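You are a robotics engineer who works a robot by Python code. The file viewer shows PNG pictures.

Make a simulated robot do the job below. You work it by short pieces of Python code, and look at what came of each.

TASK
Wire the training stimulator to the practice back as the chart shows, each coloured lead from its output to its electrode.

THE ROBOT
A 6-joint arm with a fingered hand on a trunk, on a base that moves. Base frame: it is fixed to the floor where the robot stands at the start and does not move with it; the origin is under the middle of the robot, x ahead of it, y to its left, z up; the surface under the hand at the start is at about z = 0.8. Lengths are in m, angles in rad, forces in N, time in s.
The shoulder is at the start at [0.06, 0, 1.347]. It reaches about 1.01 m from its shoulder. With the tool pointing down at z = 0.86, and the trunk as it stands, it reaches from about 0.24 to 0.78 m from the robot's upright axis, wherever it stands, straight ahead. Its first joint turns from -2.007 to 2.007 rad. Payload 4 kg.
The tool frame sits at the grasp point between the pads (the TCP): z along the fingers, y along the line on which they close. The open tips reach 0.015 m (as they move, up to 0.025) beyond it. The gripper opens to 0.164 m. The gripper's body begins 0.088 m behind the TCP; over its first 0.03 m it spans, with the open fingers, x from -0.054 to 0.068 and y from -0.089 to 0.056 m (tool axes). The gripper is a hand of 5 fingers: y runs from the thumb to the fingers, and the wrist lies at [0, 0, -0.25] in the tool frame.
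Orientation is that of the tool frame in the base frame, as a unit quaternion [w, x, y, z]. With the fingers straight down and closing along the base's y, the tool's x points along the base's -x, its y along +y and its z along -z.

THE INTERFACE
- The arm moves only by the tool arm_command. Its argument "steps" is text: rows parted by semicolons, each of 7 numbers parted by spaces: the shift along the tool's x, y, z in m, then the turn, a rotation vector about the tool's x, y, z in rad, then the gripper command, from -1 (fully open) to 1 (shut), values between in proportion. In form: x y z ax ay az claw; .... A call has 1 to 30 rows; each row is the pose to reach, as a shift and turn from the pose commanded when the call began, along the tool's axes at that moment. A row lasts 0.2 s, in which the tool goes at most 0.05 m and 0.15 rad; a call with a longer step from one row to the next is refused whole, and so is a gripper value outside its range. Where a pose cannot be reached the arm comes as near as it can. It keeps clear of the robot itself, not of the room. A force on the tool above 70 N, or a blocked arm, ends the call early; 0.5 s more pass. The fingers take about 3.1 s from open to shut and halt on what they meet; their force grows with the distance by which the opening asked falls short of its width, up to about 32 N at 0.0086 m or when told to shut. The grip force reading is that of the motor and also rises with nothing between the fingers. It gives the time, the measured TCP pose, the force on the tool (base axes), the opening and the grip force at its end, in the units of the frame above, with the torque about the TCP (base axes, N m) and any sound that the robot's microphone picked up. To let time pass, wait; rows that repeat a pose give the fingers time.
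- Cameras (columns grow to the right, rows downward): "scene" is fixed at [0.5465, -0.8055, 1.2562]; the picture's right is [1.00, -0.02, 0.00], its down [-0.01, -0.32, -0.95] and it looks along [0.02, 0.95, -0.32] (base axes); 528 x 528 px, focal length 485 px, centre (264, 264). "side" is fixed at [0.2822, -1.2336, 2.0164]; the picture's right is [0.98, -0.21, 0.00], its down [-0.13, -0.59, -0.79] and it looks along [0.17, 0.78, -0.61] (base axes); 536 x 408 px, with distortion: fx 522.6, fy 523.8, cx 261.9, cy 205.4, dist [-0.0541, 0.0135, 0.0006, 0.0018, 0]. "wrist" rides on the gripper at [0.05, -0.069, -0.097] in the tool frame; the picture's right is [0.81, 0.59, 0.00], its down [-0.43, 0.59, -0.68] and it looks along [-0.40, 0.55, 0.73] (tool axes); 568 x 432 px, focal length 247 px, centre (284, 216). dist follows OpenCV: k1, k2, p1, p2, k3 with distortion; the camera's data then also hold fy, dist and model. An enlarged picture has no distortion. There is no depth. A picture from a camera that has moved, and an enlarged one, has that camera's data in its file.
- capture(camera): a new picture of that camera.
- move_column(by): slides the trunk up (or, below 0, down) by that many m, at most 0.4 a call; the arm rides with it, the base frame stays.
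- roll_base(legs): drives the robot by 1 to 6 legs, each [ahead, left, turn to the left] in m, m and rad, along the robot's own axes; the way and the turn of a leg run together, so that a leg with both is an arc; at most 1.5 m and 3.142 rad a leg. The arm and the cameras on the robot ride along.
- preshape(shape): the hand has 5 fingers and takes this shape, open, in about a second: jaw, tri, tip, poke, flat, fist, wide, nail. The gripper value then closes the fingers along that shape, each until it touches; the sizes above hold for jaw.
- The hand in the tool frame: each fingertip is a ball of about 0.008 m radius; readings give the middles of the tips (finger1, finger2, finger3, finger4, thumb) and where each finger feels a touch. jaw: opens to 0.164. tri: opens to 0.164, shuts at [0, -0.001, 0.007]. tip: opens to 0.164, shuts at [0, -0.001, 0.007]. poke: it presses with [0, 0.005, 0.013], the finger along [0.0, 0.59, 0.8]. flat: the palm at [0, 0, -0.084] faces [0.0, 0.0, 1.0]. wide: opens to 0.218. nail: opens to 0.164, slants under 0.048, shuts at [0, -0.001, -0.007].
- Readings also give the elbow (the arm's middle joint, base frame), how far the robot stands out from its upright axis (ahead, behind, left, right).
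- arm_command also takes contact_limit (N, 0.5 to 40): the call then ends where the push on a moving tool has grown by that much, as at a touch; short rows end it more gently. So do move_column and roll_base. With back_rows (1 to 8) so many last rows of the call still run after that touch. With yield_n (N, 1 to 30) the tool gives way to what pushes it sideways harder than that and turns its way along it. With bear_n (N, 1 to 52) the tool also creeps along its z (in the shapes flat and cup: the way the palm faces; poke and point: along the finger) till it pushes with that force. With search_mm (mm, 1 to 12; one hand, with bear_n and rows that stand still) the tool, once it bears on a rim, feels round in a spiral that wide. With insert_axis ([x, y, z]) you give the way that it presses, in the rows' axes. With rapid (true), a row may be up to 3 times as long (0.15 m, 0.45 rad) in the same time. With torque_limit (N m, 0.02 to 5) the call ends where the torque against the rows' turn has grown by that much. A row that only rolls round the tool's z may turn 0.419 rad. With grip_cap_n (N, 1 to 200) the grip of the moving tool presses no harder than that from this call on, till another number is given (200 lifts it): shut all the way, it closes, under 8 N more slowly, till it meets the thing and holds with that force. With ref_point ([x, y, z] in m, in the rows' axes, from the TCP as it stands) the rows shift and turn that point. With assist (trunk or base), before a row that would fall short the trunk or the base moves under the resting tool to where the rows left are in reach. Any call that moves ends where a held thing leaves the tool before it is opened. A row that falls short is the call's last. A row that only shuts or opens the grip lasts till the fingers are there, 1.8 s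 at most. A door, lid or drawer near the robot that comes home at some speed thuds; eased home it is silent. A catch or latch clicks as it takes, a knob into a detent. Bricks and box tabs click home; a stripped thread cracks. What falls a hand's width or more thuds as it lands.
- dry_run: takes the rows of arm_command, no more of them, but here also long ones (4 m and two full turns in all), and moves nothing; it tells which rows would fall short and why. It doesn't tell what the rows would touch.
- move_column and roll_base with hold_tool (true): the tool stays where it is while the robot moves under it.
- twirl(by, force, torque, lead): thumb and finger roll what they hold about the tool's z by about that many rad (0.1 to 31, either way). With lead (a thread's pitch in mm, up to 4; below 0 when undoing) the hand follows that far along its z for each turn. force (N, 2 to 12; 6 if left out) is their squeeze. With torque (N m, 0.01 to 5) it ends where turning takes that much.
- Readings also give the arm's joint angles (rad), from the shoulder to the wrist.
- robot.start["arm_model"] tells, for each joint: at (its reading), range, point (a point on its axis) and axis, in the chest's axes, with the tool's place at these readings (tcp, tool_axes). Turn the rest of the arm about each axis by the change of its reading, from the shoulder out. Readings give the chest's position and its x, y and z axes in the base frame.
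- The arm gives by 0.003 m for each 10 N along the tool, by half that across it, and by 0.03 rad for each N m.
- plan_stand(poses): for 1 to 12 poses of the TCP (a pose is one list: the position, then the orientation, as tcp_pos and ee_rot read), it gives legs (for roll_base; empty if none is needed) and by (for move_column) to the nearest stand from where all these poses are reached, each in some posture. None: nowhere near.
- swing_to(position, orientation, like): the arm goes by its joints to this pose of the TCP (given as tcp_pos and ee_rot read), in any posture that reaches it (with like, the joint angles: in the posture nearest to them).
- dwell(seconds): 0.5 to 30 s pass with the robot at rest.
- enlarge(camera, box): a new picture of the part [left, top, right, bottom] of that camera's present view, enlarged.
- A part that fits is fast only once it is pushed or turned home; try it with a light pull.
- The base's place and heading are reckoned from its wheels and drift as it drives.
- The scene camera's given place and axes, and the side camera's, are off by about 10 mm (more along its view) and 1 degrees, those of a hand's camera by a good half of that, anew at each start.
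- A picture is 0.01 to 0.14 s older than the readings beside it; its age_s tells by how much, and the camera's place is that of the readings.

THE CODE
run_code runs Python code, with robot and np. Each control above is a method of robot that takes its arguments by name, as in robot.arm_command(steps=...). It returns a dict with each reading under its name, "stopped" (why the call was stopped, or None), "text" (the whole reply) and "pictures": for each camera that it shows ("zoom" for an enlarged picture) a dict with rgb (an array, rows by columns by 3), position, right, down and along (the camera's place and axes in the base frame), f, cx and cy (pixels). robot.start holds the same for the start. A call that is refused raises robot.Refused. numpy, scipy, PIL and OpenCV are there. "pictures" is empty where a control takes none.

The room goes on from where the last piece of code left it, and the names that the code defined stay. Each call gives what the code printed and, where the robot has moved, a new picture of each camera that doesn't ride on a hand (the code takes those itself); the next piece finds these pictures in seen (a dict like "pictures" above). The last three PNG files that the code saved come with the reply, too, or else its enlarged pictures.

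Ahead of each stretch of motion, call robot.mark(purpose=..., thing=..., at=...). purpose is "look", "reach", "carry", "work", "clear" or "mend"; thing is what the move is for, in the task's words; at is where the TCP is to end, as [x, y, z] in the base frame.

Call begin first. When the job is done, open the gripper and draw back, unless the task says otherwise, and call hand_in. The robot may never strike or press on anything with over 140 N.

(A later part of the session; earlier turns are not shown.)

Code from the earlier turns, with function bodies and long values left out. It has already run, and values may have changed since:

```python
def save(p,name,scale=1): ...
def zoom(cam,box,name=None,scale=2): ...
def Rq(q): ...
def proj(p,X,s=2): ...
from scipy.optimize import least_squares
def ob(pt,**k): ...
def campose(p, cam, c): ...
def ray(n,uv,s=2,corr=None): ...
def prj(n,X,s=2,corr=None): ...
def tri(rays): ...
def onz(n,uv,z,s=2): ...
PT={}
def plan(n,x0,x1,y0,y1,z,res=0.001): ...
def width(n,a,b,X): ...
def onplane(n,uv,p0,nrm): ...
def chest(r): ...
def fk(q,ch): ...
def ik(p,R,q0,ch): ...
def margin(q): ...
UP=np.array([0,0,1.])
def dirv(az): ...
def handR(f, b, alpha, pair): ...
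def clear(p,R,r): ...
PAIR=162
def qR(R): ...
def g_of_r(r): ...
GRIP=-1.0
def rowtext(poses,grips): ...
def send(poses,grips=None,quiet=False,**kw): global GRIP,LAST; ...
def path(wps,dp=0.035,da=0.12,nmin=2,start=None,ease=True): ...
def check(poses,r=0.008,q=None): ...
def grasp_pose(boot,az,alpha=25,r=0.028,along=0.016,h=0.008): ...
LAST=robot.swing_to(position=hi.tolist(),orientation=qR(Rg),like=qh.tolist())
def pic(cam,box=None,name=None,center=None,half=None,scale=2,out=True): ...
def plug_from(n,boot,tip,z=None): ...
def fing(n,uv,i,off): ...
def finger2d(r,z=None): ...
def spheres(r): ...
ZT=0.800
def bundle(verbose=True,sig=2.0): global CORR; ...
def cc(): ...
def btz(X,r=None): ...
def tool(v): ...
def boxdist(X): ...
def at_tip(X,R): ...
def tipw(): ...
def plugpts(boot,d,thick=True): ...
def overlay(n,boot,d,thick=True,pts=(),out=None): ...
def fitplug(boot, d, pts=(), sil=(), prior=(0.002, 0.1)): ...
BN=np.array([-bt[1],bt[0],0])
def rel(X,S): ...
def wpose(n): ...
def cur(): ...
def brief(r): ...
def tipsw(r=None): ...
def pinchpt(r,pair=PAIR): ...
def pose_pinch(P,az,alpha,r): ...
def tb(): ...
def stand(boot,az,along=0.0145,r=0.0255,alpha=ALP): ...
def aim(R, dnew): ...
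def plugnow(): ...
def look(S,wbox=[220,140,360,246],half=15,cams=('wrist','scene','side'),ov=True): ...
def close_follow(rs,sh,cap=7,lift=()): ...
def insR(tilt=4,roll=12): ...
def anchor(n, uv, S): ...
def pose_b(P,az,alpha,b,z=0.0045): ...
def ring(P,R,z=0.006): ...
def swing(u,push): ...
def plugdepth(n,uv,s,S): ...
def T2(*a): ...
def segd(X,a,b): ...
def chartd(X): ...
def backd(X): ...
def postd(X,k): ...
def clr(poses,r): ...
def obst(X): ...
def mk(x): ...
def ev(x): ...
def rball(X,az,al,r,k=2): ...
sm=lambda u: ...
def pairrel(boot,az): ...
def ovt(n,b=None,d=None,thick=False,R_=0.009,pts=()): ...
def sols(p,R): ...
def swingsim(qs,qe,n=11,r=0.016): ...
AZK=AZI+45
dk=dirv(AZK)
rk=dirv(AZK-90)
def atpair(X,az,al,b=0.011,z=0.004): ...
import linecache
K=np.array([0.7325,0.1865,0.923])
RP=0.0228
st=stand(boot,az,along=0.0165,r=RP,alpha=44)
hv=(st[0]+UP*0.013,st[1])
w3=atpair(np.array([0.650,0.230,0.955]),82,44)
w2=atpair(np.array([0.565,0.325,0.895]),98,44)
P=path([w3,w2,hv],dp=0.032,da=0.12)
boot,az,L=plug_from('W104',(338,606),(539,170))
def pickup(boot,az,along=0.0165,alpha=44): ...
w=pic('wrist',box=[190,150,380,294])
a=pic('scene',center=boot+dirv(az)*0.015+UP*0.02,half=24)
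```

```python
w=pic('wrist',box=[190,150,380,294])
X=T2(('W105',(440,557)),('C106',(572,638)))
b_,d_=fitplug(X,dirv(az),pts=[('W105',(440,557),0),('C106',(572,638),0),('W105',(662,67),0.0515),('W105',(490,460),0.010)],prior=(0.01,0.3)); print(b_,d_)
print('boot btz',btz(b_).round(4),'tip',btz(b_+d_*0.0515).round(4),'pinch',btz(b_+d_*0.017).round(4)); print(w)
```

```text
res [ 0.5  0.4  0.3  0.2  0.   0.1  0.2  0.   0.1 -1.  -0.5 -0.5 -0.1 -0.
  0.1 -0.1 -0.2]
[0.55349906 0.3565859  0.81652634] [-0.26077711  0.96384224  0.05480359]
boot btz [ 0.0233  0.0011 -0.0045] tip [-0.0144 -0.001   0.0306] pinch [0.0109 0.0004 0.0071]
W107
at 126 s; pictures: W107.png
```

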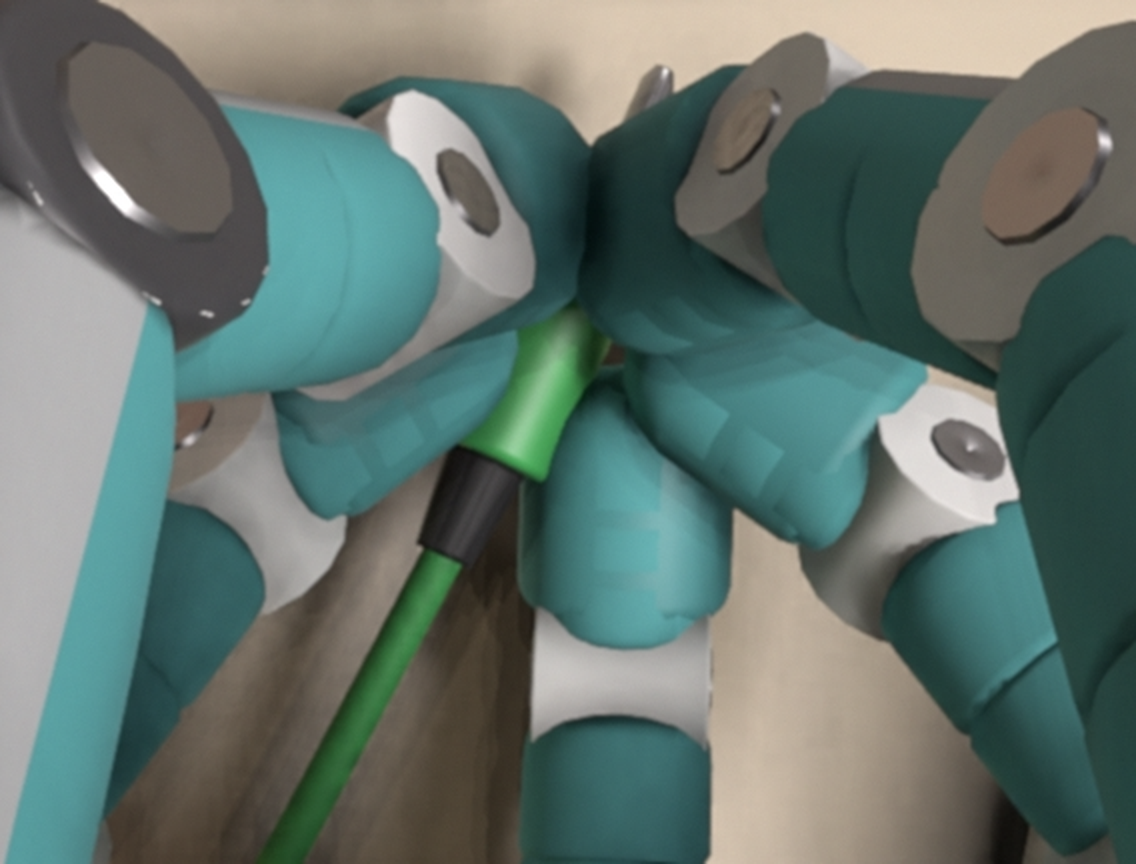

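```python
TIP=btz(b_+d_*0.0515); DIR=btz(b_+d_*0.0515)-btz(b_); DIR/=np.linalg.norm(DIR); PLEN=0.0515
def atpair(X,az,al,b=0.0094,z=0.0037):
    R=handR(dirv(az),-UP,al,PAIR); return (X-R@tool([b,0,z]),R)
p0,R0=cur()
hov=atpair(K+UP*(0.0095+0.010)-dk*0.003,AZK,44)
w1=(p0+UP*0.035+dirv(230)*0.008,R0)
w2=atpair(np.array([0.570,0.325,0.915]),97,44)
w3=atpair(np.array([0.655,0.228,0.950]),82,44)
PC=path([w1,w2,w3,hov],dp=0.024,da=0.10); check(PC,0.014); clr(PC,0.014)
robot.mark(purpose='carry',thing='green lead, thin plug',at=hov[0].round(3).tolist())
send(PC,GRIP); tb()
w=pic('wrist',box=[190,150,380,294]); a=pic('scene',center=K+UP*0.01,half=26); print(w,a)
```

```text
rows 15 joint margin 0.23 max step 0.07 err 0.0000 box 0.0078 table 0.0207 [-0.03  1.22  0.    1.3  -1.85 -0.77  2.78]
{'box': (np.float64(7.8), 14), 'table': (np.float64(20.7), 0)}
stopped: None {'time': 129.1, 'tcp_pos': [0.7341, 0.1881, 0.951], 'ft_force': [-0.5, 0.7, 0.3], 'finger_gap': 0.0193, 'grip_force': 7.4, 'joint angles': [-0.024, 1.22, 0.0, 1.295, -1.868, -0.787, 2.784]}
  tips [[0.0094, -0.0034, 0.0026], [0.007, 0.0089, 0.0023], [-0.0054, 0.0139, 0.0036], [-0.0114, -0.0071, 0.0032], [0.0005, -0.0128, 0.0039]] {'touch': [None, None, [-0.006, 0.01, 0.0045], [-0.0101, -0.0036, 0.0056], None]}
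tips btz [[-10.0, -0.3, 2.6], [-3.9, 10.6, 2.3], [9.4, 11.6, 3.6], [8.6, -10.3, 3.2], [-4.4, -12.0, 3.9]]
touch btz [None, None, [8.8, 7.7, 4.5], [8.5, -6.5, 5.6], None]
W108 C109
at 130 s; pictures: scene, side, W108.png, C109.png
```

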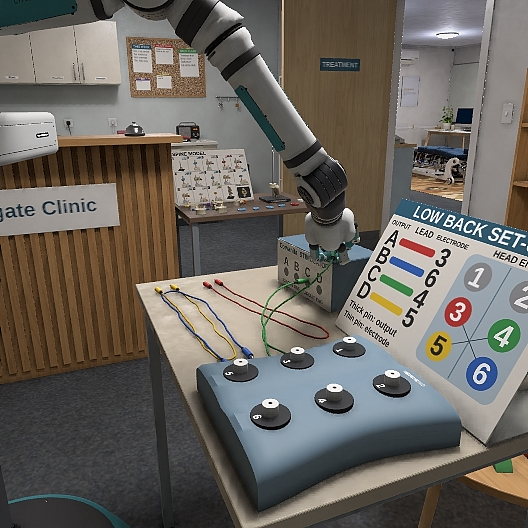

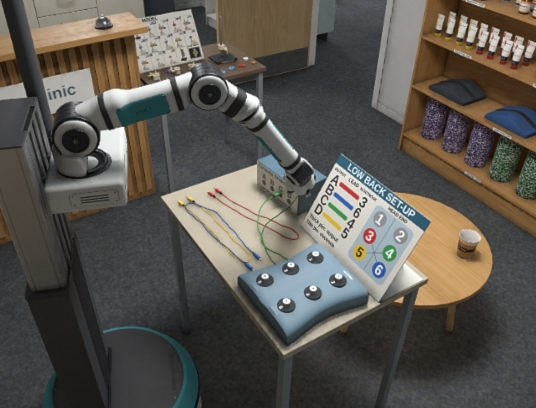

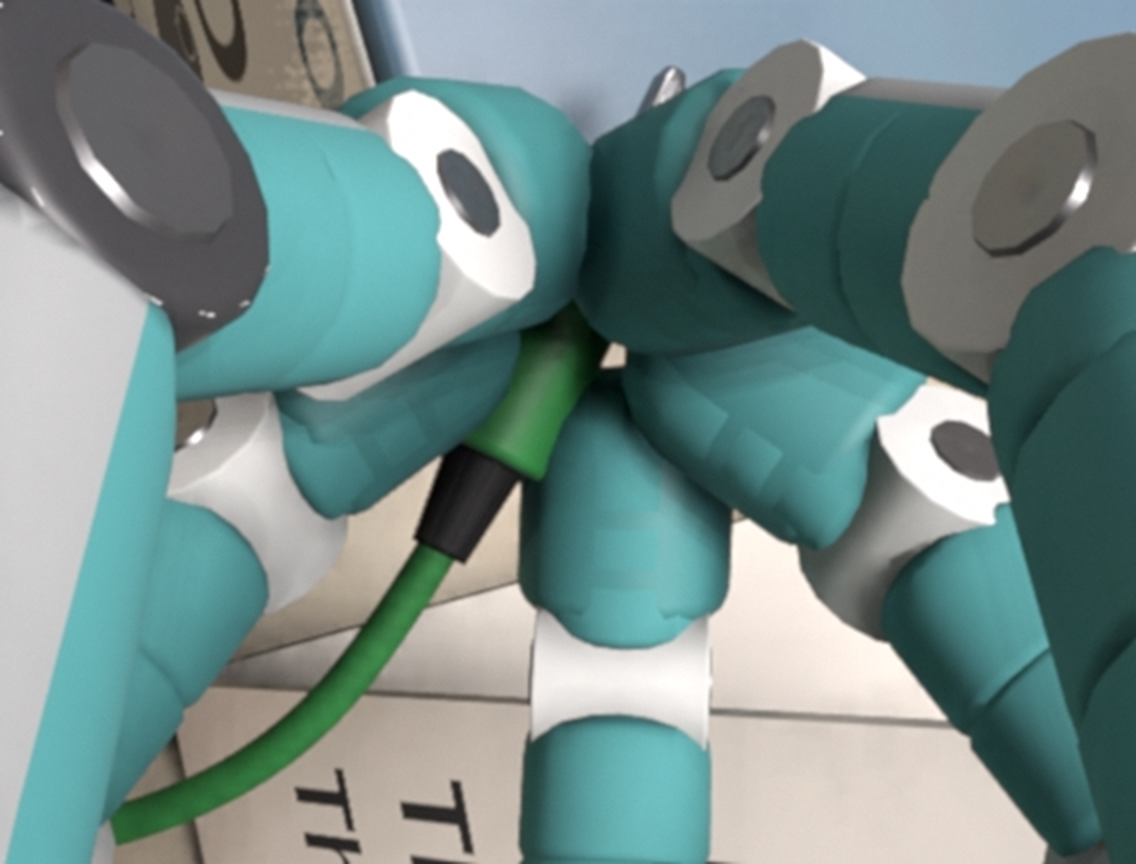

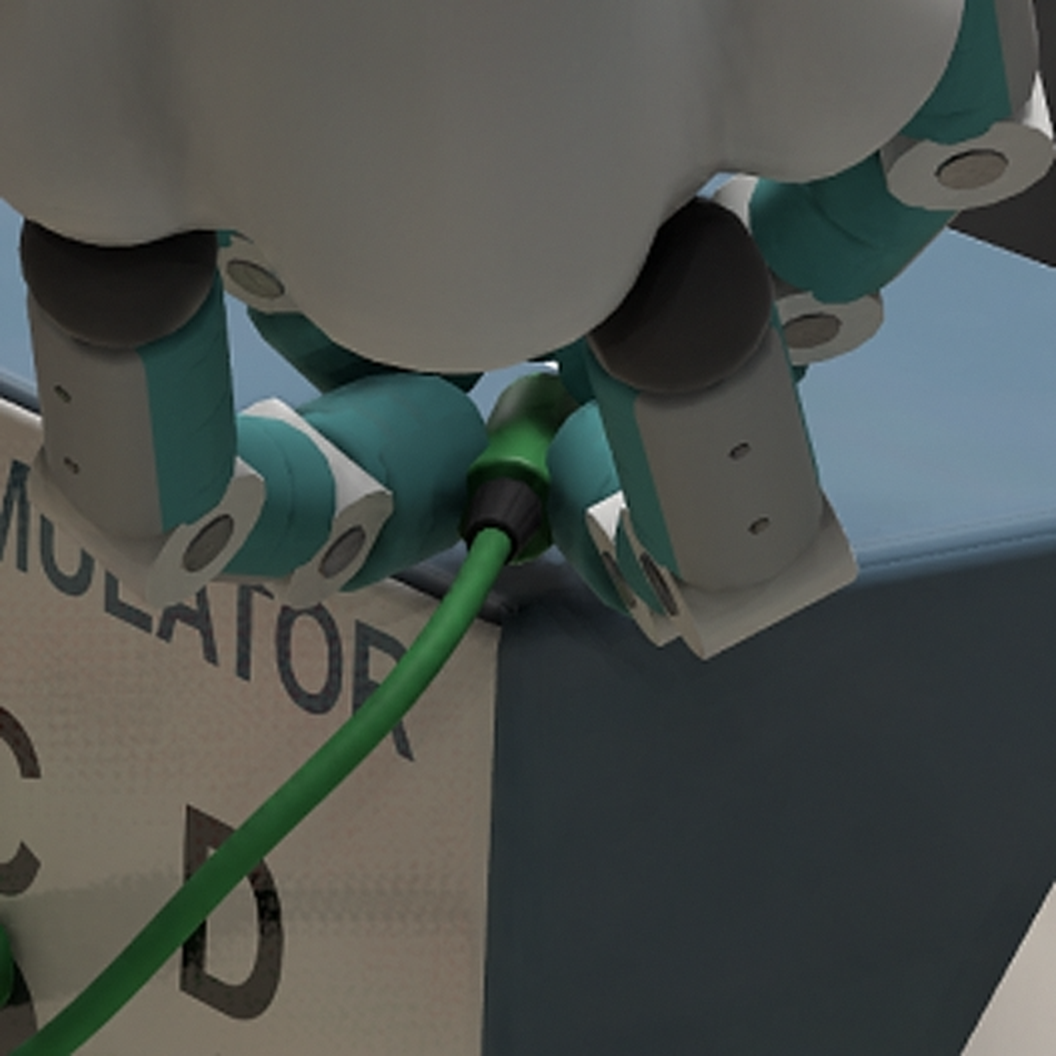

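```python
def relK(X): d=X-K; return (np.array([d@dk,d@rk,d[2]])*1e3).round(1)
X=T2(('W108',(440,550)),('C109',(491,540)))
b_,d_=fitplug(X,dk,pts=[('W108',(440,550),0),('C109',(491,540),0),('W108',(675,69),0.0515),('W108',(493,458),0.010)],prior=(0.01,0.3))
print('boot',relK(b_),'tip',relK(b_+d_*0.0515),'pair',[relK(x) for x in tipsw()[2:4]])
print('front edge off',[(onz('W108',u,0.923)-K)@BN for u in [(350,0),(374,80)]],'scene K',prj('C109',K).round(0),prj('C109',tipsw()[2:4]).round(0))
TR=[(-1.5,13,44),(-1,9.5,44),(-1,6,42),(-1,3,38),(-1.5,0,33),(-2.5,-2.5,28),(-4,-4,24),(-4.5,-4.5,22)]
PT_=[atpair(K+dk*x/1e3+UP*y/1e3,AZK,al) for x,y,al in TR]; check(PT_,0.014)
for (p,R) in PT_: print(relK(p+R@tool([-0.010,0,0.0026])),relK(p+R@tool([-0.004,0.011,0.003])))
```

```text
res [-0.7 -0.5 -0.2  2.5 -0.2  1.   0.4 -0.2  0.2 -2.3  0.8 -0.9  0.  -0.
  0.1 -0.  -0.2]
boot [-19.    0.3  15.6] tip [32.5 -0.  18.2] pair [array([-3.5, 11.5, 19. ]), array([ -3.4, -10.4,  20. ])]
front edge off [np.float64(-0.0006694786984991935), np.float64(-0.0006336421012164804)] scene K [520. 626.] [[629. 474.]
 [425. 448.]]
rows 8 joint margin 0.23 max step 0.08 err 0.0000 box -0.0046 table 0.0994 [ 0.06  1.45  0.    1.16 -1.54 -1.1   2.46]
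[11.2 -0.  27.7] [ 7.3 11.  23.1]
[11.7  0.  24.2] [ 7.8 11.  19.6]
[11.2 -0.  21.2] [ 7.4 11.  16.4]
[10.1  0.  19. ] [ 6.7 11.  14. ]
[ 8.1  0.  16.9] [ 5.2 11.  11.6]
[ 5.6  0.  15.1] [ 3.2 11.   9.7]
[ 2.9 -0.  14.2] [ 0.8 11.   8.5]
[ 1.7  0.  13.9] [-0.1 11.   8.2]
at 132 s; pictures: none, as the robot has not moved
```

```python
TR=[(-2,12,44),(-2,8,43),(-2,4,39),(-2,1,34),(-2.3,-1.2,29),(-2.6,-2.5,25)]
PT_=[atpair(K+dk*x/1e3+UP*y/1e3-rk*0.0003,AZK,al) for x,y,al in TR]
robot.mark(purpose='work',thing='green lead, thin plug (seat it deeper in the fingers)',at=PT_[-1][0].round(3).tolist())
send(PT_,GRIP,contact_limit=12); tb(); print([relK(x) for x in tipsw()])
w=pic('wrist',box=[190,150,380,294]); a=pic('scene',center=K+UP*0.005,half=26); print(w,a)
```

```text
stopped: stopped in row 6: the force on the tool changed by as much as was asked; the commanded pose now lies on the row's line, as far along as the tool got {'time': 134.4, 'tcp_pos': [0.733, 0.1875, 0.9384], 'ft_force': [-1.3, -0.5, 3.8], 'finger_gap': 0.0177, 'grip_force': 7.0, 'joint angles': [0.023, 1.326, 0.0, 1.253, -1.639, -0.939, 2.553]}
  tips [[0.0108, -0.0032, 0.003], [0.007, 0.0089, 0.0023], [-0.0056, 0.014, 0.0054], [-0.0099, -0.0078, 0.0024], [0.0001, -0.0129, 0.0053]] {'touch': [None, [0.0041, 0.0052, 0.0047], [-0.0049, 0.0079, 0.0045], [-0.008, -0.0059, 0.005], None]}
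tips btz [[-11.3, 0.3, 3.0], [-3.9, 10.6, 2.3], [9.7, 11.6, 5.4], [7.0, -10.5, 2.4], [-4.1, -12.2, 5.3]]
touch btz [None, [-2.3, 6.2, 4.7], [7.1, 6.0, 4.5], [5.8, -8.1, 5.0], None]
[array([ 7.7,  1.1, 22.6]), array([ 3.2, 11.4, 16.8]), array([-1.3, 12.5,  3.7]), array([-2.4, -9.6,  7.4]), array([  5.9, -11.4,  15.3])]
W110 C111
at 135 s; pictures: scene, side, W110.png, C111.png
```

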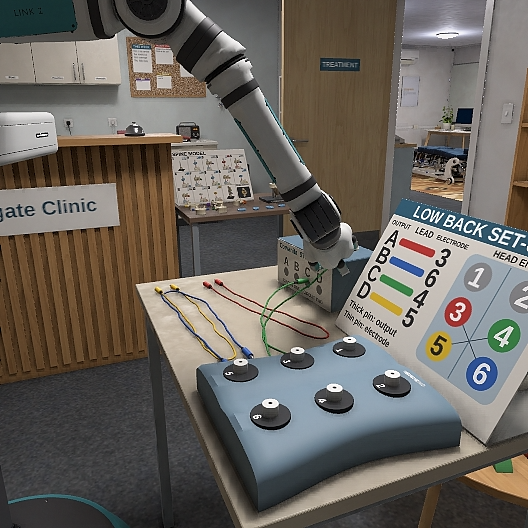

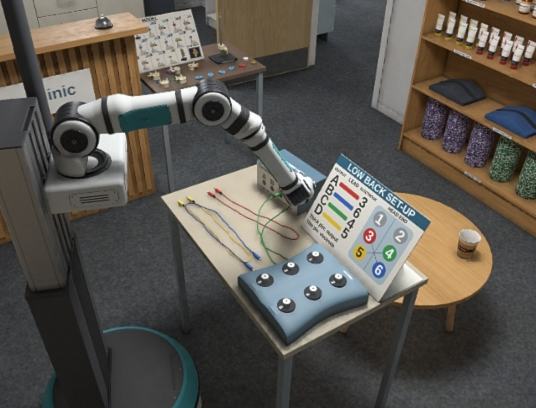

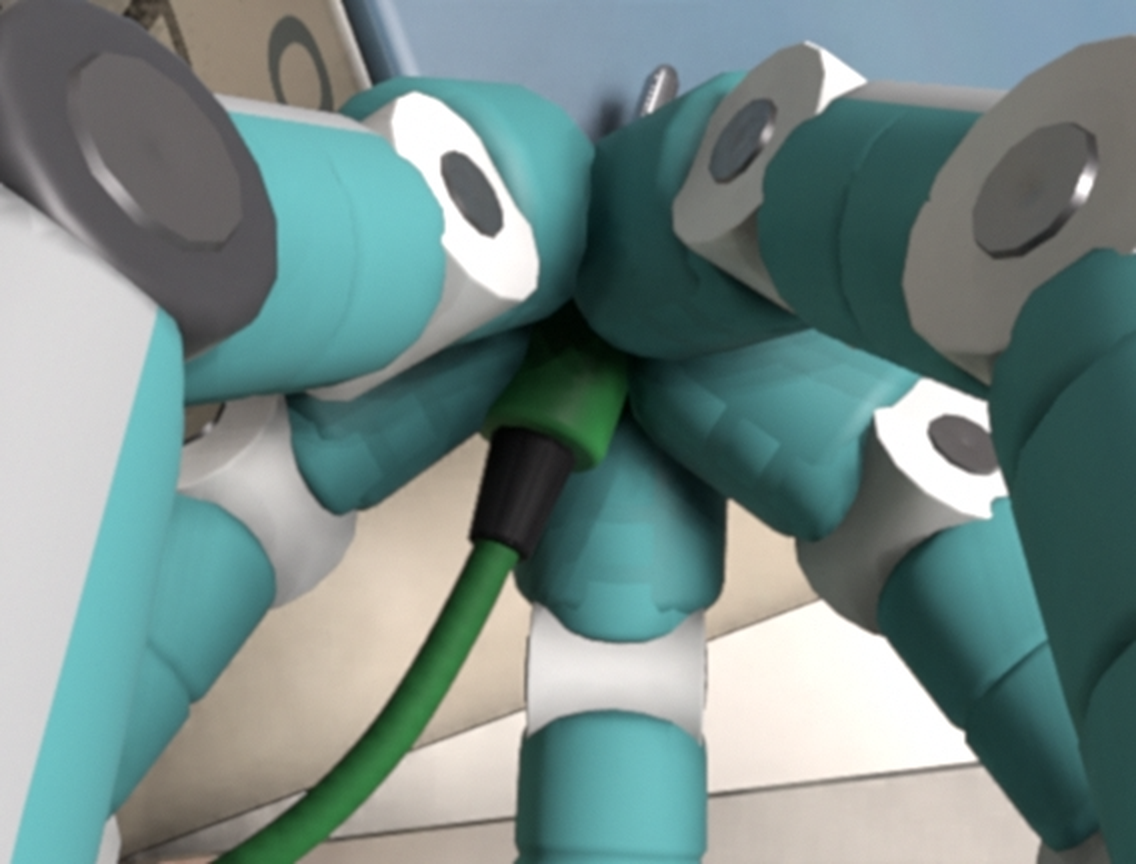

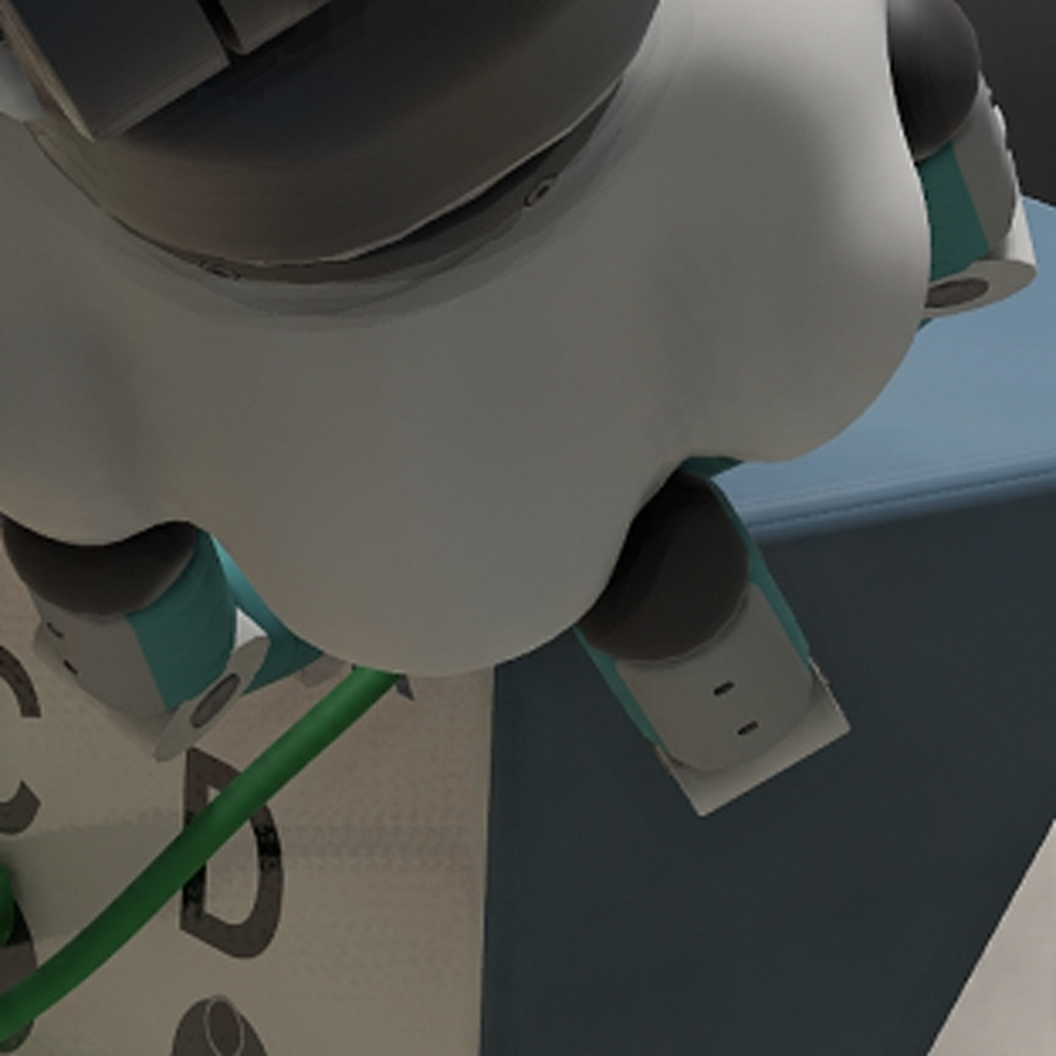

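```python
p,R=cur(); print('alpha',np.degrees(np.arcsin(-R[2,2])))
b0=K+dk*(-0.019)+UP*0.007
b_,d_=fitplug(b0,dk,pts=[('W110',(502,546),0),('W110',(665,66),0.0515),('W110',(538,438),0.010)],sil=[('W110',(483,430),0.006),('W110',(606,462),0.006),('W110',(627,385),0.006)],prior=(0.006,0.3))
print('boot',relK(b_),'tip',relK(b_+d_*0.0515)); print('boot btz',btz(b_).round(4),'tip',btz(b_+d_*0.0515).round(4),'pinch',btz(b_+d_*0.017).round(4))
ovt('W110',b_,d_)
```

```text
alpha 31.95138680465489
res [ 1.8  0.5  1.   0.2  0.   0.1  1.3 -1.6  0.4 -2.2  0.8 -0.5  0.9  0.4
 -0.4 -0.2 -0.1]
boot [-15.    4.9   4.1] tip [36.5  2.4  5.9]
boot btz [ 0.0165  0.004  -0.0064] tip [-0.0123  0.0015  0.0362] pinch [0.007  0.0032 0.0076]
at 135 s; pictures: W110_t.png
```

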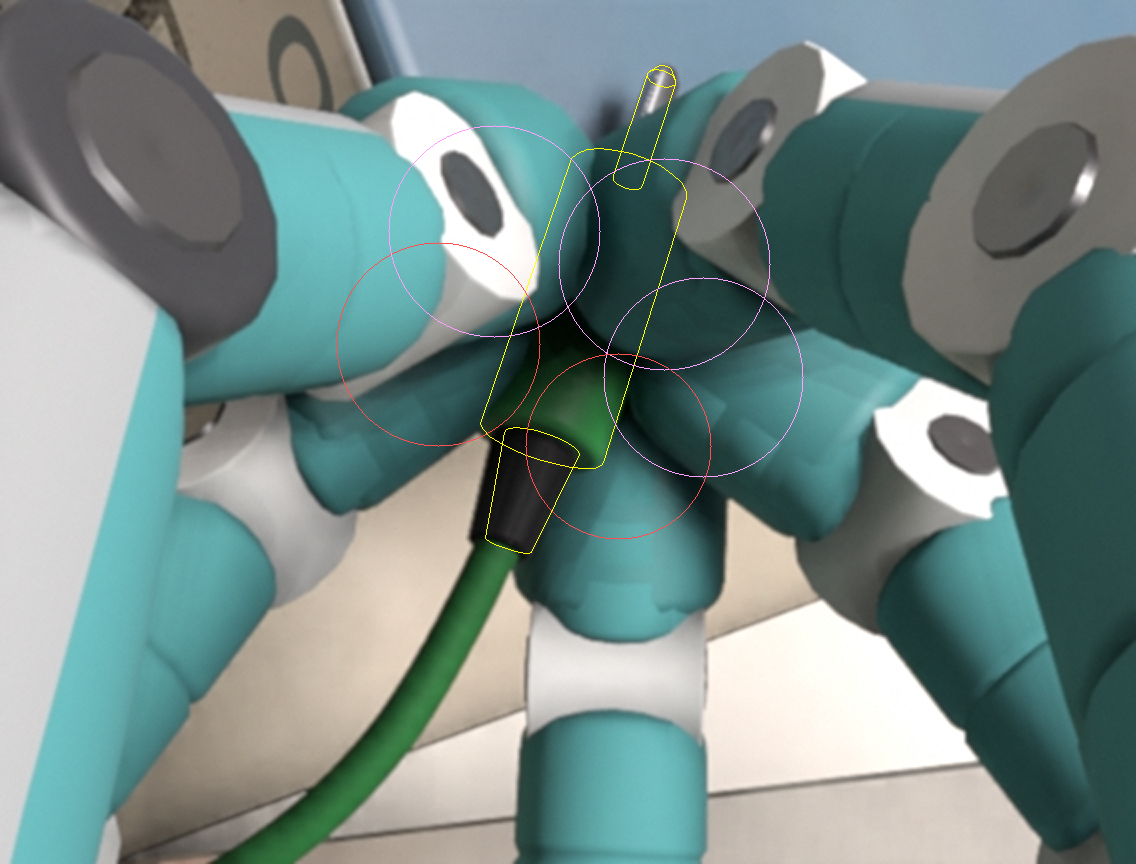

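```python
p,R=cur()
send([(p,R)],[1.0],grip_cap_n=16); tb(); print([relK(x) for x in tipsw()])
w=pic('wrist',box=[190,150,380,294]); s=pic('side',center=K+UP*0.01+dk*0.02,half=22); print(w,s)
```

```text
stopped: None {'time': 135.3, 'tcp_pos': [0.733, 0.1871, 0.9381], 'ft_force': [-1.3, -0.5, 2.9], 'finger_gap': 0.0176, 'grip_force': 15.9, 'joint angles': [0.023, 1.326, 0.0, 1.255, -1.639, -0.937, 2.552]}
  tips [[0.0082, -0.0033, 0.0017], [0.0065, 0.0079, 0.0033], [-0.0044, 0.0126, 0.0052], [-0.0099, -0.0078, 0.0024], [0.0001, -0.0108, 0.0045]] {'mean force': [-1.26, -1.26, 3.37], 'touch': [None, [0.0043, 0.0046, 0.0032], [-0.0046, 0.0092, 0.0056], [-0.0069, -0.0063, 0.0044], None]}
tips btz [[-8.8, -0.6, 1.7], [-3.7, 9.5, 3.3], [8.1, 10.6, 5.2], [7.0, -10.5, 2.4], [-3.4, -10.2, 4.5]]
touch btz [None, [-2.7, 5.7, 3.2], [7.2, 7.3, 5.6], [4.6, -8.1, 4.4], None]
[array([ 5.1,  0.2, 20.9]), array([ 3.7, 10.3, 15.8]), array([-0.9, 11.5,  4.8]), array([-2.7, -9.6,  7.1]), array([ 4.6, -9.4, 14.8])]
W112 S113
at 135 s; pictures: scene, side, W112.png, S113.png
```

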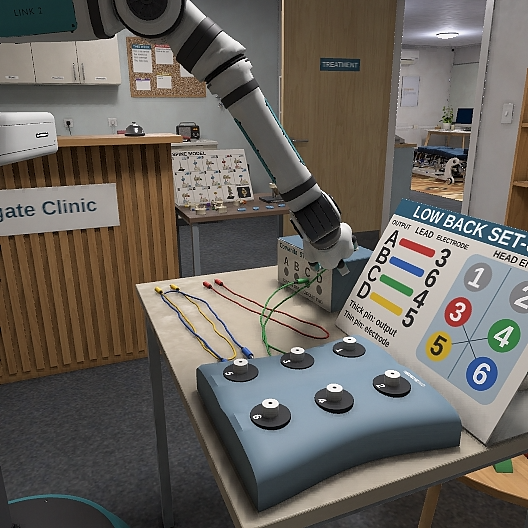

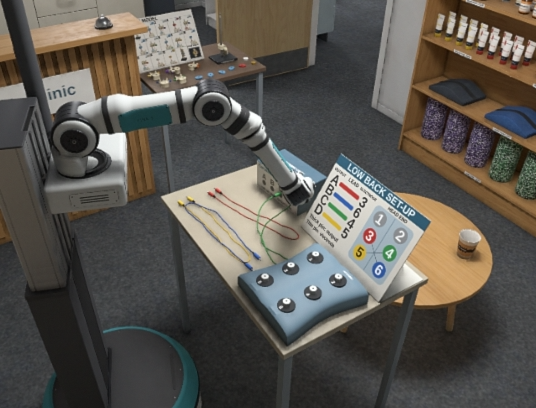

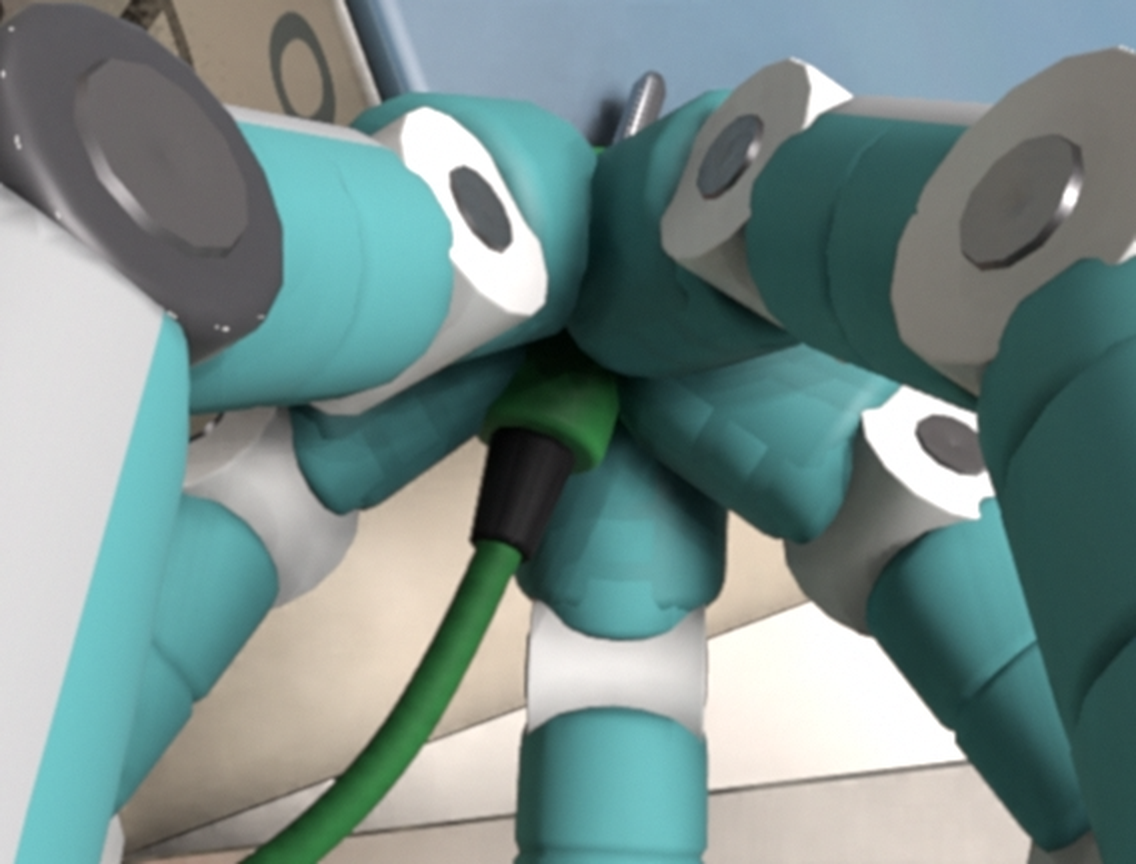

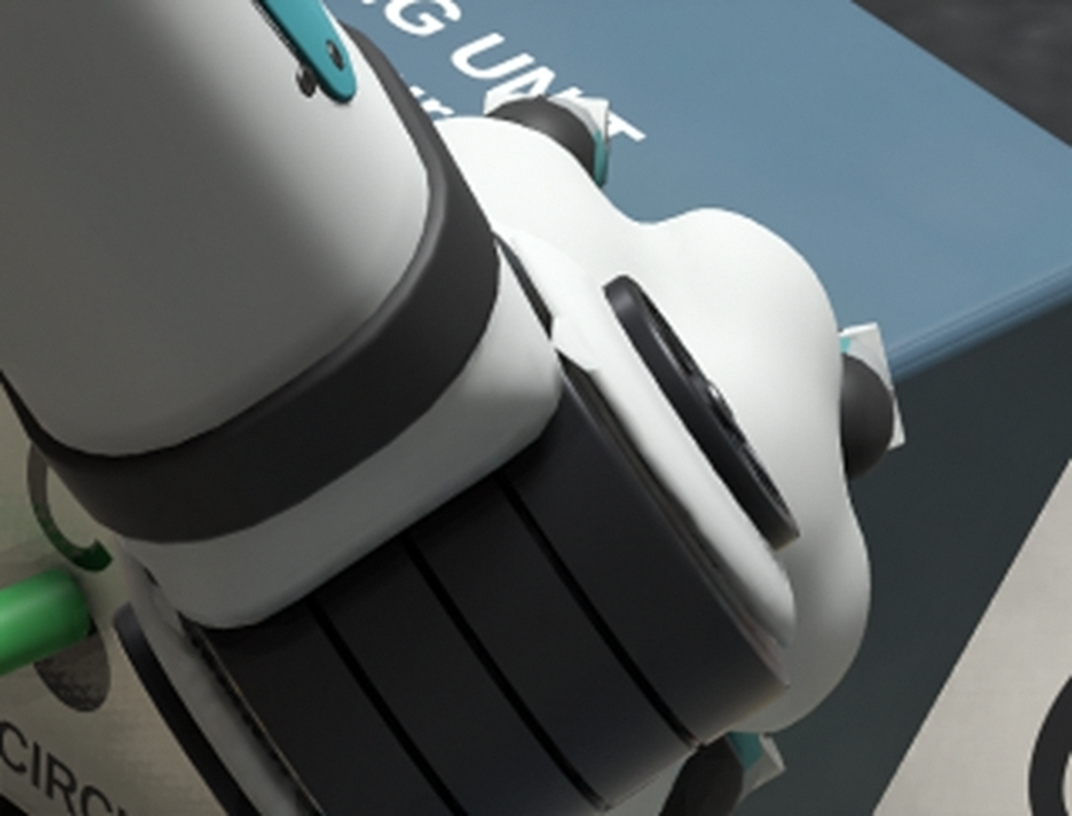

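```python
p,R=cur()
robot.mark(purpose='carry',thing='green lead, thin plug',at=(PT['e4']+UP*0.06).round(3).tolist())
send([(p+UP*h,R) for h in (0.003,0.010,0.020,0.028)],1.0,grip_cap_n=22); tb()
w=pic('wrist',box=[190,150,380,294]); a=pic('scene',center=K+UP*0.035,half=26); print(w,a)
```

```text
stopped: None {'time': 136.6, 'tcp_pos': [0.7337, 0.1864, 0.9655], 'ft_force': [1.0, 0.4, -0.3], 'finger_gap': 0.0171, 'grip_force': 21.8, 'joint angles': [0.021, 1.257, 0.0, 1.314, -1.644, -0.937, 2.564]}
  tips [[0.0071, -0.0026, 0.0019], [0.0063, 0.0063, 0.0022], [-0.0044, 0.0134, 0.0041], [-0.0099, -0.0073, 0.0029], [-0.0005, -0.0096, 0.004]] {'touch': [None, [0.0032, 0.0058, 0.0029], [-0.0038, 0.0075, 0.0036], [-0.0073, -0.0067, 0.003], None]}
tips btz [[-7.6, -0.3, 1.9], [-4.0, 7.9, 2.2], [8.3, 11.4, 4.1], [7.2, -10.0, 2.9], [-2.5, -9.3, 4.0]]
touch btz [None, [-1.3, 6.5, 2.9], [5.9, 6.0, 3.6], [4.9, -8.6, 3.0], None]
W114 C115
at 137 s; pictures: scene, side, W114.png, C115.png
```

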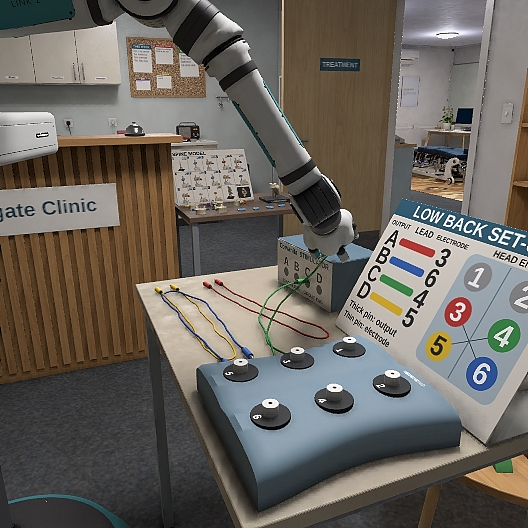

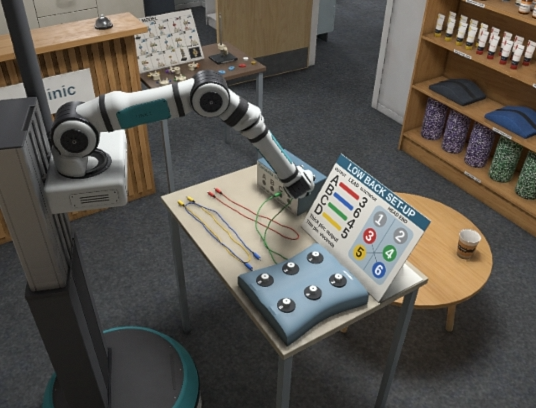

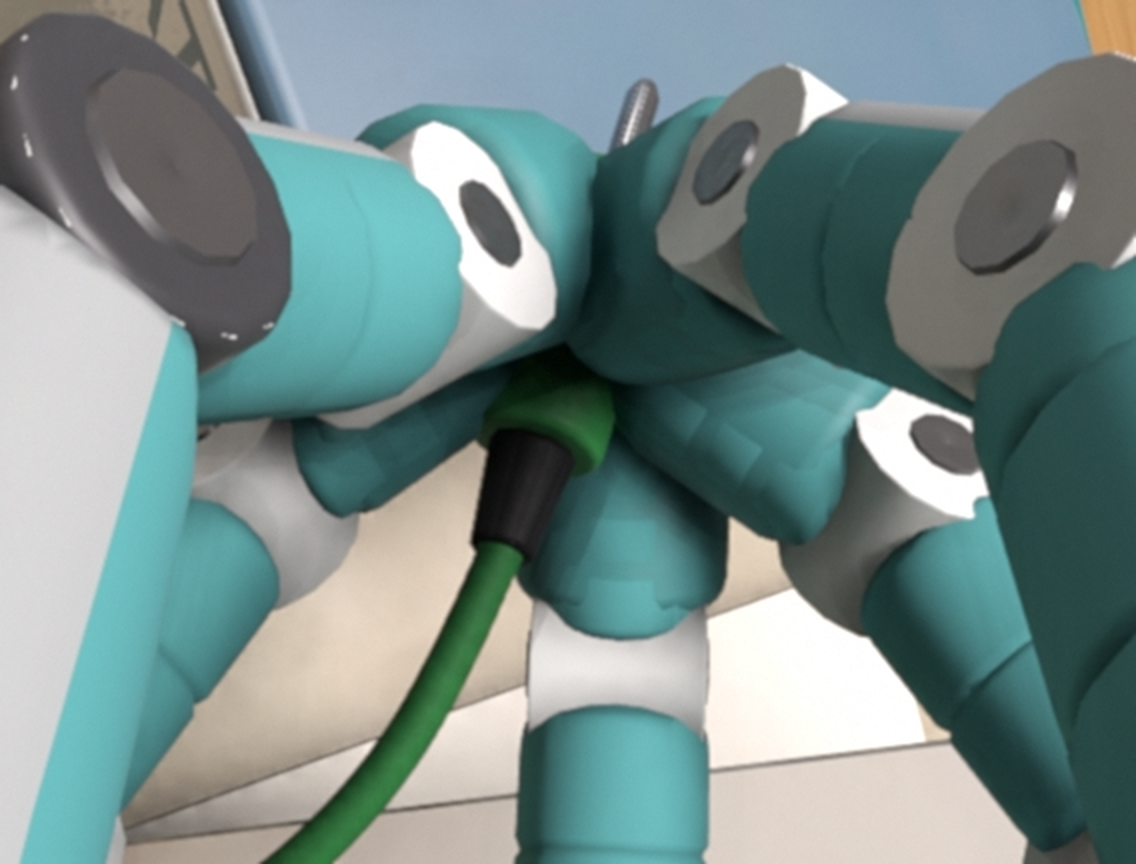

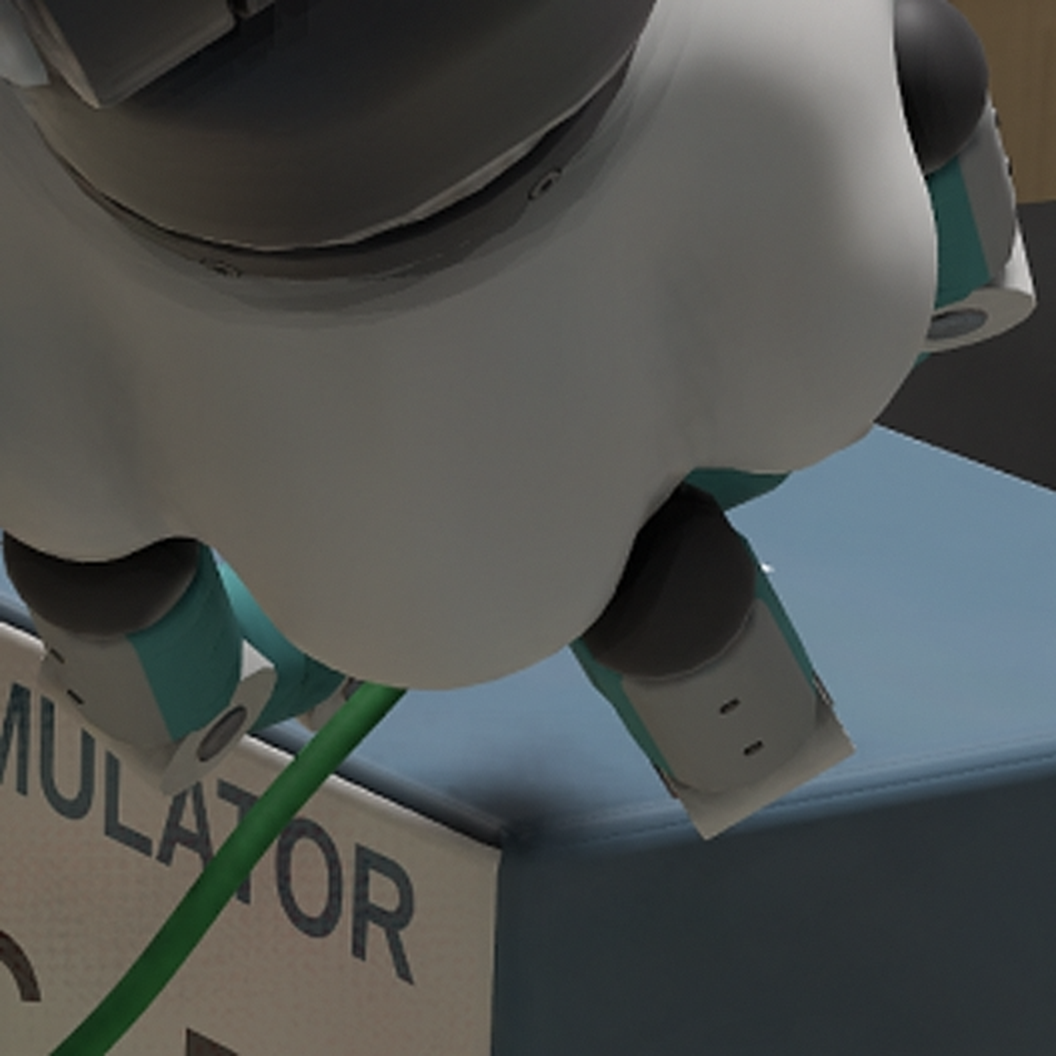

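```python
def fit_hand(n,uv_boot,uv_tip,c=(0.0025,-0.0003,0.0032)):
    p,R=cur(); C=p+R@tool(c); o,e0=ray(n,uv_boot); _,e1=ray(n,uv_tip)
    def f(x):
        a,b=o+e0*x[0],o+e1*x[1]; d=(b-a)/np.linalg.norm(b-a); w=C-a
        return np.r_[(np.linalg.norm(b-a)-PLEN)*3,w-d*(w@d)]*1e3
    s=least_squares(f,[0.12,0.15]); a,b=o+e0*s.x[0],o+e1*s.x[1]; d=(b-a)/np.linalg.norm(b-a)
    print('res',s.fun.round(1),'boot',btz(a).round(4),'tip',btz(b).round(4),'grip at',((C-a)@d).round(4)); return a,d
def setplug(b,d):
    global TIP,DIR
    TIP=btz(b+d*PLEN); DIR=TIP-btz(b); DIR/=np.linalg.norm(DIR); print('TIP',TIP.round(4),'DIR',DIR.round(3),'alpha',np.degrees(np.arctan2(-DIR[0],DIR[2])).round(1))
b_,d_=fit_hand('W114',(502,549),(646,80)); setplug(b_,d_)
ch=chest(LAST); qn=np.array(LAST['joint angles']); p0,R0=cur()
def vertR(e):
    return aim(handR(-UP,dirv(e),np.degrees(np.arctan2(-DIR[0],DIR[2])),PAIR),-UP)
for dz in (0,-0.12,-0.2):
    ch=(chest(LAST)[0]+UP*dz,chest(LAST)[1])
    for e in (0,20,40,60):
        print(dz,e,[q.round(2).tolist() for q in sols(*at_tip(PT['e4'],vertR(e))) if q[5]>0])
ch=chest(LAST)
```

```text
res [ 0.   0.2 -0.   0.1] boot [ 0.0105 -0.0005 -0.0138] tip [-0.0113 -0.0004  0.0329] grip at 0.0188
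TIP [-0.0113 -0.0004  0.0329] DIR [-0.423  0.002  0.906] alpha 25.0
0 0 [[0.45, 1.05, 0.0, 1.62, 1.19, 0.2, -2.85]]
0 20 [[0.5, 1.09, 0.0, 1.53, 0.98, 0.39, -3.0]]
0 40 [[0.54, 1.15, 0.0, 1.39, 0.78, 0.6, 3.14]]
0 60 [[0.55, 1.23, 0.0, 1.2, 0.62, 0.82, 2.98]]
-0.12 0 [[0.45, 0.78, 0.0, 1.73, 0.68, 0.29, -2.33]]
-0.12 20 [[0.5, 0.82, 0.0, 1.65, 0.74, 0.49, -2.74]]
-0.12 40 [[0.54, 0.89, 0.0, 1.51, 0.67, 0.7, -3.0]]
-0.12 60 [[0.55, 0.98, 0.0, 1.34, 0.56, 0.92, 3.06]]
-0.2 0 [[0.45, 0.62, 0.0, 1.76, 0.48, 0.41, -2.11]]
-0.2 20 [[0.5, 0.67, 0.0, 1.67, 0.61, 0.59, -2.58]]
-0.2 40 [[0.54, 0.74, 0.0, 1.53, 0.59, 0.8, -2.9]]
-0.2 60 [[0.55, 0.84, 0.0, 1.36, 0.52, 1.01, 3.14]]
at 137 s; pictures: none, as the robot has not moved
```

```python
Rv=vertR(8)
for X in ([0.60,-0.14,1.11],[0.635,-0.19,1.10]):
    pe,Re=at_tip(np.array(X),Rv); qe=[q for q in sols(pe,Re) if q[5]>0][0]; print(qe.round(2))
    swingsim(qn,qe,n=11,r=0.012)
```

```text
[ 0.34  0.39  0.    2.07  0.59  0.35 -2.26]
0.0 [0.731 0.186 0.966] plug az 70 el -7 toolz [ 0.29  0.8  -0.53]
0.1 [0.782 0.139 1.002] plug az 65 el -9 toolz [ 0.51  0.69 -0.52]
0.2 [0.816 0.081 1.034] plug az 59 el -15 toolz [ 0.67  0.53 -0.52]
0.3 [0.83  0.017 1.062] plug az 51 el -24 toolz [ 0.77  0.34 -0.53]
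0.4 [ 0.825 -0.046  1.082] plug az 42 el -35 toolz [ 0.81  0.16 -0.57]
0.5 [ 0.802 -0.1    1.097] plug az 33 el -48 toolz [ 0.78  0.   -0.63]
0.6 [ 0.765 -0.141  1.107] plug az 24 el -60 toolz [ 0.71 -0.1  -0.7 ]
0.7 [ 0.721 -0.166  1.113] plug az 16 el -72 toolz [ 0.62 -0.15 -0.77]
0.8 [ 0.674 -0.172  1.12 ] plug az 8 el -81 toolz [ 0.52 -0.13 -0.84]
0.9 [ 0.631 -0.162  1.129] plug az -7 el -88 toolz [ 0.45 -0.06 -0.89]
code88:9: RuntimeWarning: invalid value encountered in arcsin
  print('%.1f'%u,p.round(3),'plug az %.0f el %.0f'%(np.degrees(np.arctan2(d[1],d[0])),np.degrees(np.arcsin(d[2]))),'toolz',R[:,2].round(2))
1.0 [ 0.596 -0.14   1.145] plug az -28 el nan toolz [ 0.42  0.06 -0.91]
{'box': (np.float64(22.1), 0)}
[ 0.41  0.51  0.    1.89  0.57  0.42 -2.3 ]
0.0 [0.731 0.186 0.966] plug az 70 el -7 toolz [ 0.29  0.8  -0.53]
0.1 [0.787 0.133 0.998] plug az 65 el -9 toolz [ 0.52  0.68 -0.52]
0.2 [0.824 0.068 1.027] plug az 58 el -15 toolz [ 0.68  0.51 -0.52]
0.3 [ 0.841 -0.004  1.052] plug az 49 el -25 toolz [ 0.78  0.32 -0.54]
0.4 [ 0.837 -0.073  1.071] plug az 40 el -37 toolz [ 0.81  0.12 -0.58]
0.5 [ 0.816 -0.133  1.083] plug az 30 el -49 toolz [ 0.77 -0.03 -0.63]
0.6 [ 0.781 -0.179  1.092] plug az 20 el -62 toolz [ 0.7  -0.14 -0.7 ]
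0.7 [ 0.739 -0.207  1.098] plug az 11 el -73 toolz [ 0.6  -0.18 -0.78]
0.8 [ 0.697 -0.216  1.105] plug az 1 el -83 toolz [ 0.51 -0.15 -0.85]
0.9 [ 0.66  -0.209  1.116] plug az -25 el -88 toolz [ 0.44 -0.07 -0.89]
1.0 [ 0.631 -0.19   1.135] plug az -28 el nan toolz [ 0.42  0.06 -0.91]
{'box': (np.float64(22.1), 0), 'chart': (np.float64(28.6), 1)}
at 137 s; pictures: none, as the robot has not moved
```

```python
pS=np.array([0.655,0.135,1.01]); PS=path([(p0*0.55+pS*0.45+UP*0.006,R0),(pS,R0)],dp=0.03); qs=check(PS,0.012); clr(PS,0.012)
pe,Re=at_tip(np.array([0.595,-0.14,1.11]),Rv); qe=[q for q in sols(pe,Re) if q[5]>0][0]; print(qe.round(2))
swingsim(qs,qe,n=6,r=0.012)
P=[fk(qs+(qe-qs)*u,ch)[:2] for u in np.linspace(0,1,21)]; S=spheres(0.012); print(min((chartd(p+S[:,:3]@R.T)-S[:,3]).min() for p,R in P))
```

```text
rows 4 joint margin 0.44 max step 0.10 err 0.0000 box 0.0404 table 0.1592 [ 0.12  1.03  0.    1.68 -1.63 -0.97  2.39]
{}
[ 0.35  0.38  0.    2.08  0.61  0.35 -2.28]
0.0 [0.655 0.135 1.01 ] plug az 70 el -7 toolz [ 0.29  0.8  -0.53]
0.2 [0.741 0.038 1.054] plug az 59 el -18 toolz [ 0.66  0.5  -0.56]
0.4 [ 0.755 -0.076  1.089] plug az 42 el -40 toolz [ 0.78  0.13 -0.62]
0.6 [ 0.71  -0.157  1.108] plug az 23 el -64 toolz [ 0.67 -0.12 -0.73]
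0.8 [ 0.642 -0.177  1.119] plug az 4 el -83 toolz [ 0.5  -0.14 -0.85]
1.0 [ 0.591 -0.14   1.145] plug az -28 el nan toolz [ 0.42  0.06 -0.91]
{}
0.12081550298146329
at 137 s; pictures: none, as the robot has not moved
```

```python
pe,Re=at_tip(np.array([0.60,-0.135,1.095]),Rv); qe=[q for q in sols(pe,Re) if q[5]>0][0]; print(qe.round(2))
def do(r):
    global LAST
    LAST=r; brief(r); return r
send(PS,1.0)
if not LAST['stopped']: do(robot.swing_to(position=pe.tolist(),orientation=qR(Re),like=qe.tolist()))
tb(); print(LAST['text'][:300])
w=pic('wrist'); a=pic('scene',center=tipw()+UP*0.02,half=24); print(w,a)
```

```text
[ 0.33  0.41  0.    2.07  0.65  0.32 -2.31]
stopped: None {'time': 138.0, 'tcp_pos': [0.6552, 0.1353, 1.0087], 'ft_force': [-0.3, 0.3, -0.3], 'finger_gap': 0.0171, 'grip_force': 22.4, 'joint angles': [0.122, 1.03, 0.0, 1.684, -1.63, -0.976, 2.384]}
  tips [[0.0071, -0.0026, 0.0019], [0.0063, 0.0063, 0.0022], [-0.0044, 0.0134, 0.0041], [-0.0093, -0.0077, 0.0028], [-0.0005, -0.0096, 0.004]] {'touch': [None, [0.0031, 0.0037, 0.0028], [-0.0033, 0.0082, 0.0042], [-0.0066, -0.0067, 0.003], None]}
Traceback (most recent call last):
  File "code109", line 6, in <module>
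    if not LAST['stopped']: do(robot.swing_to(position=pe.tolist(),orientation=qR(Re),like=qe.tolist()))
                               ~~~~~~~~~~~~~~^^^^^^^^^^^^^^^^^^^^^^^^^^^^^^^^^^^^^^^^^^^^^^^^^^^^^^^^^^
Refused: it found no way there; nothing moved
at 138 s; pictures: scene, side
```

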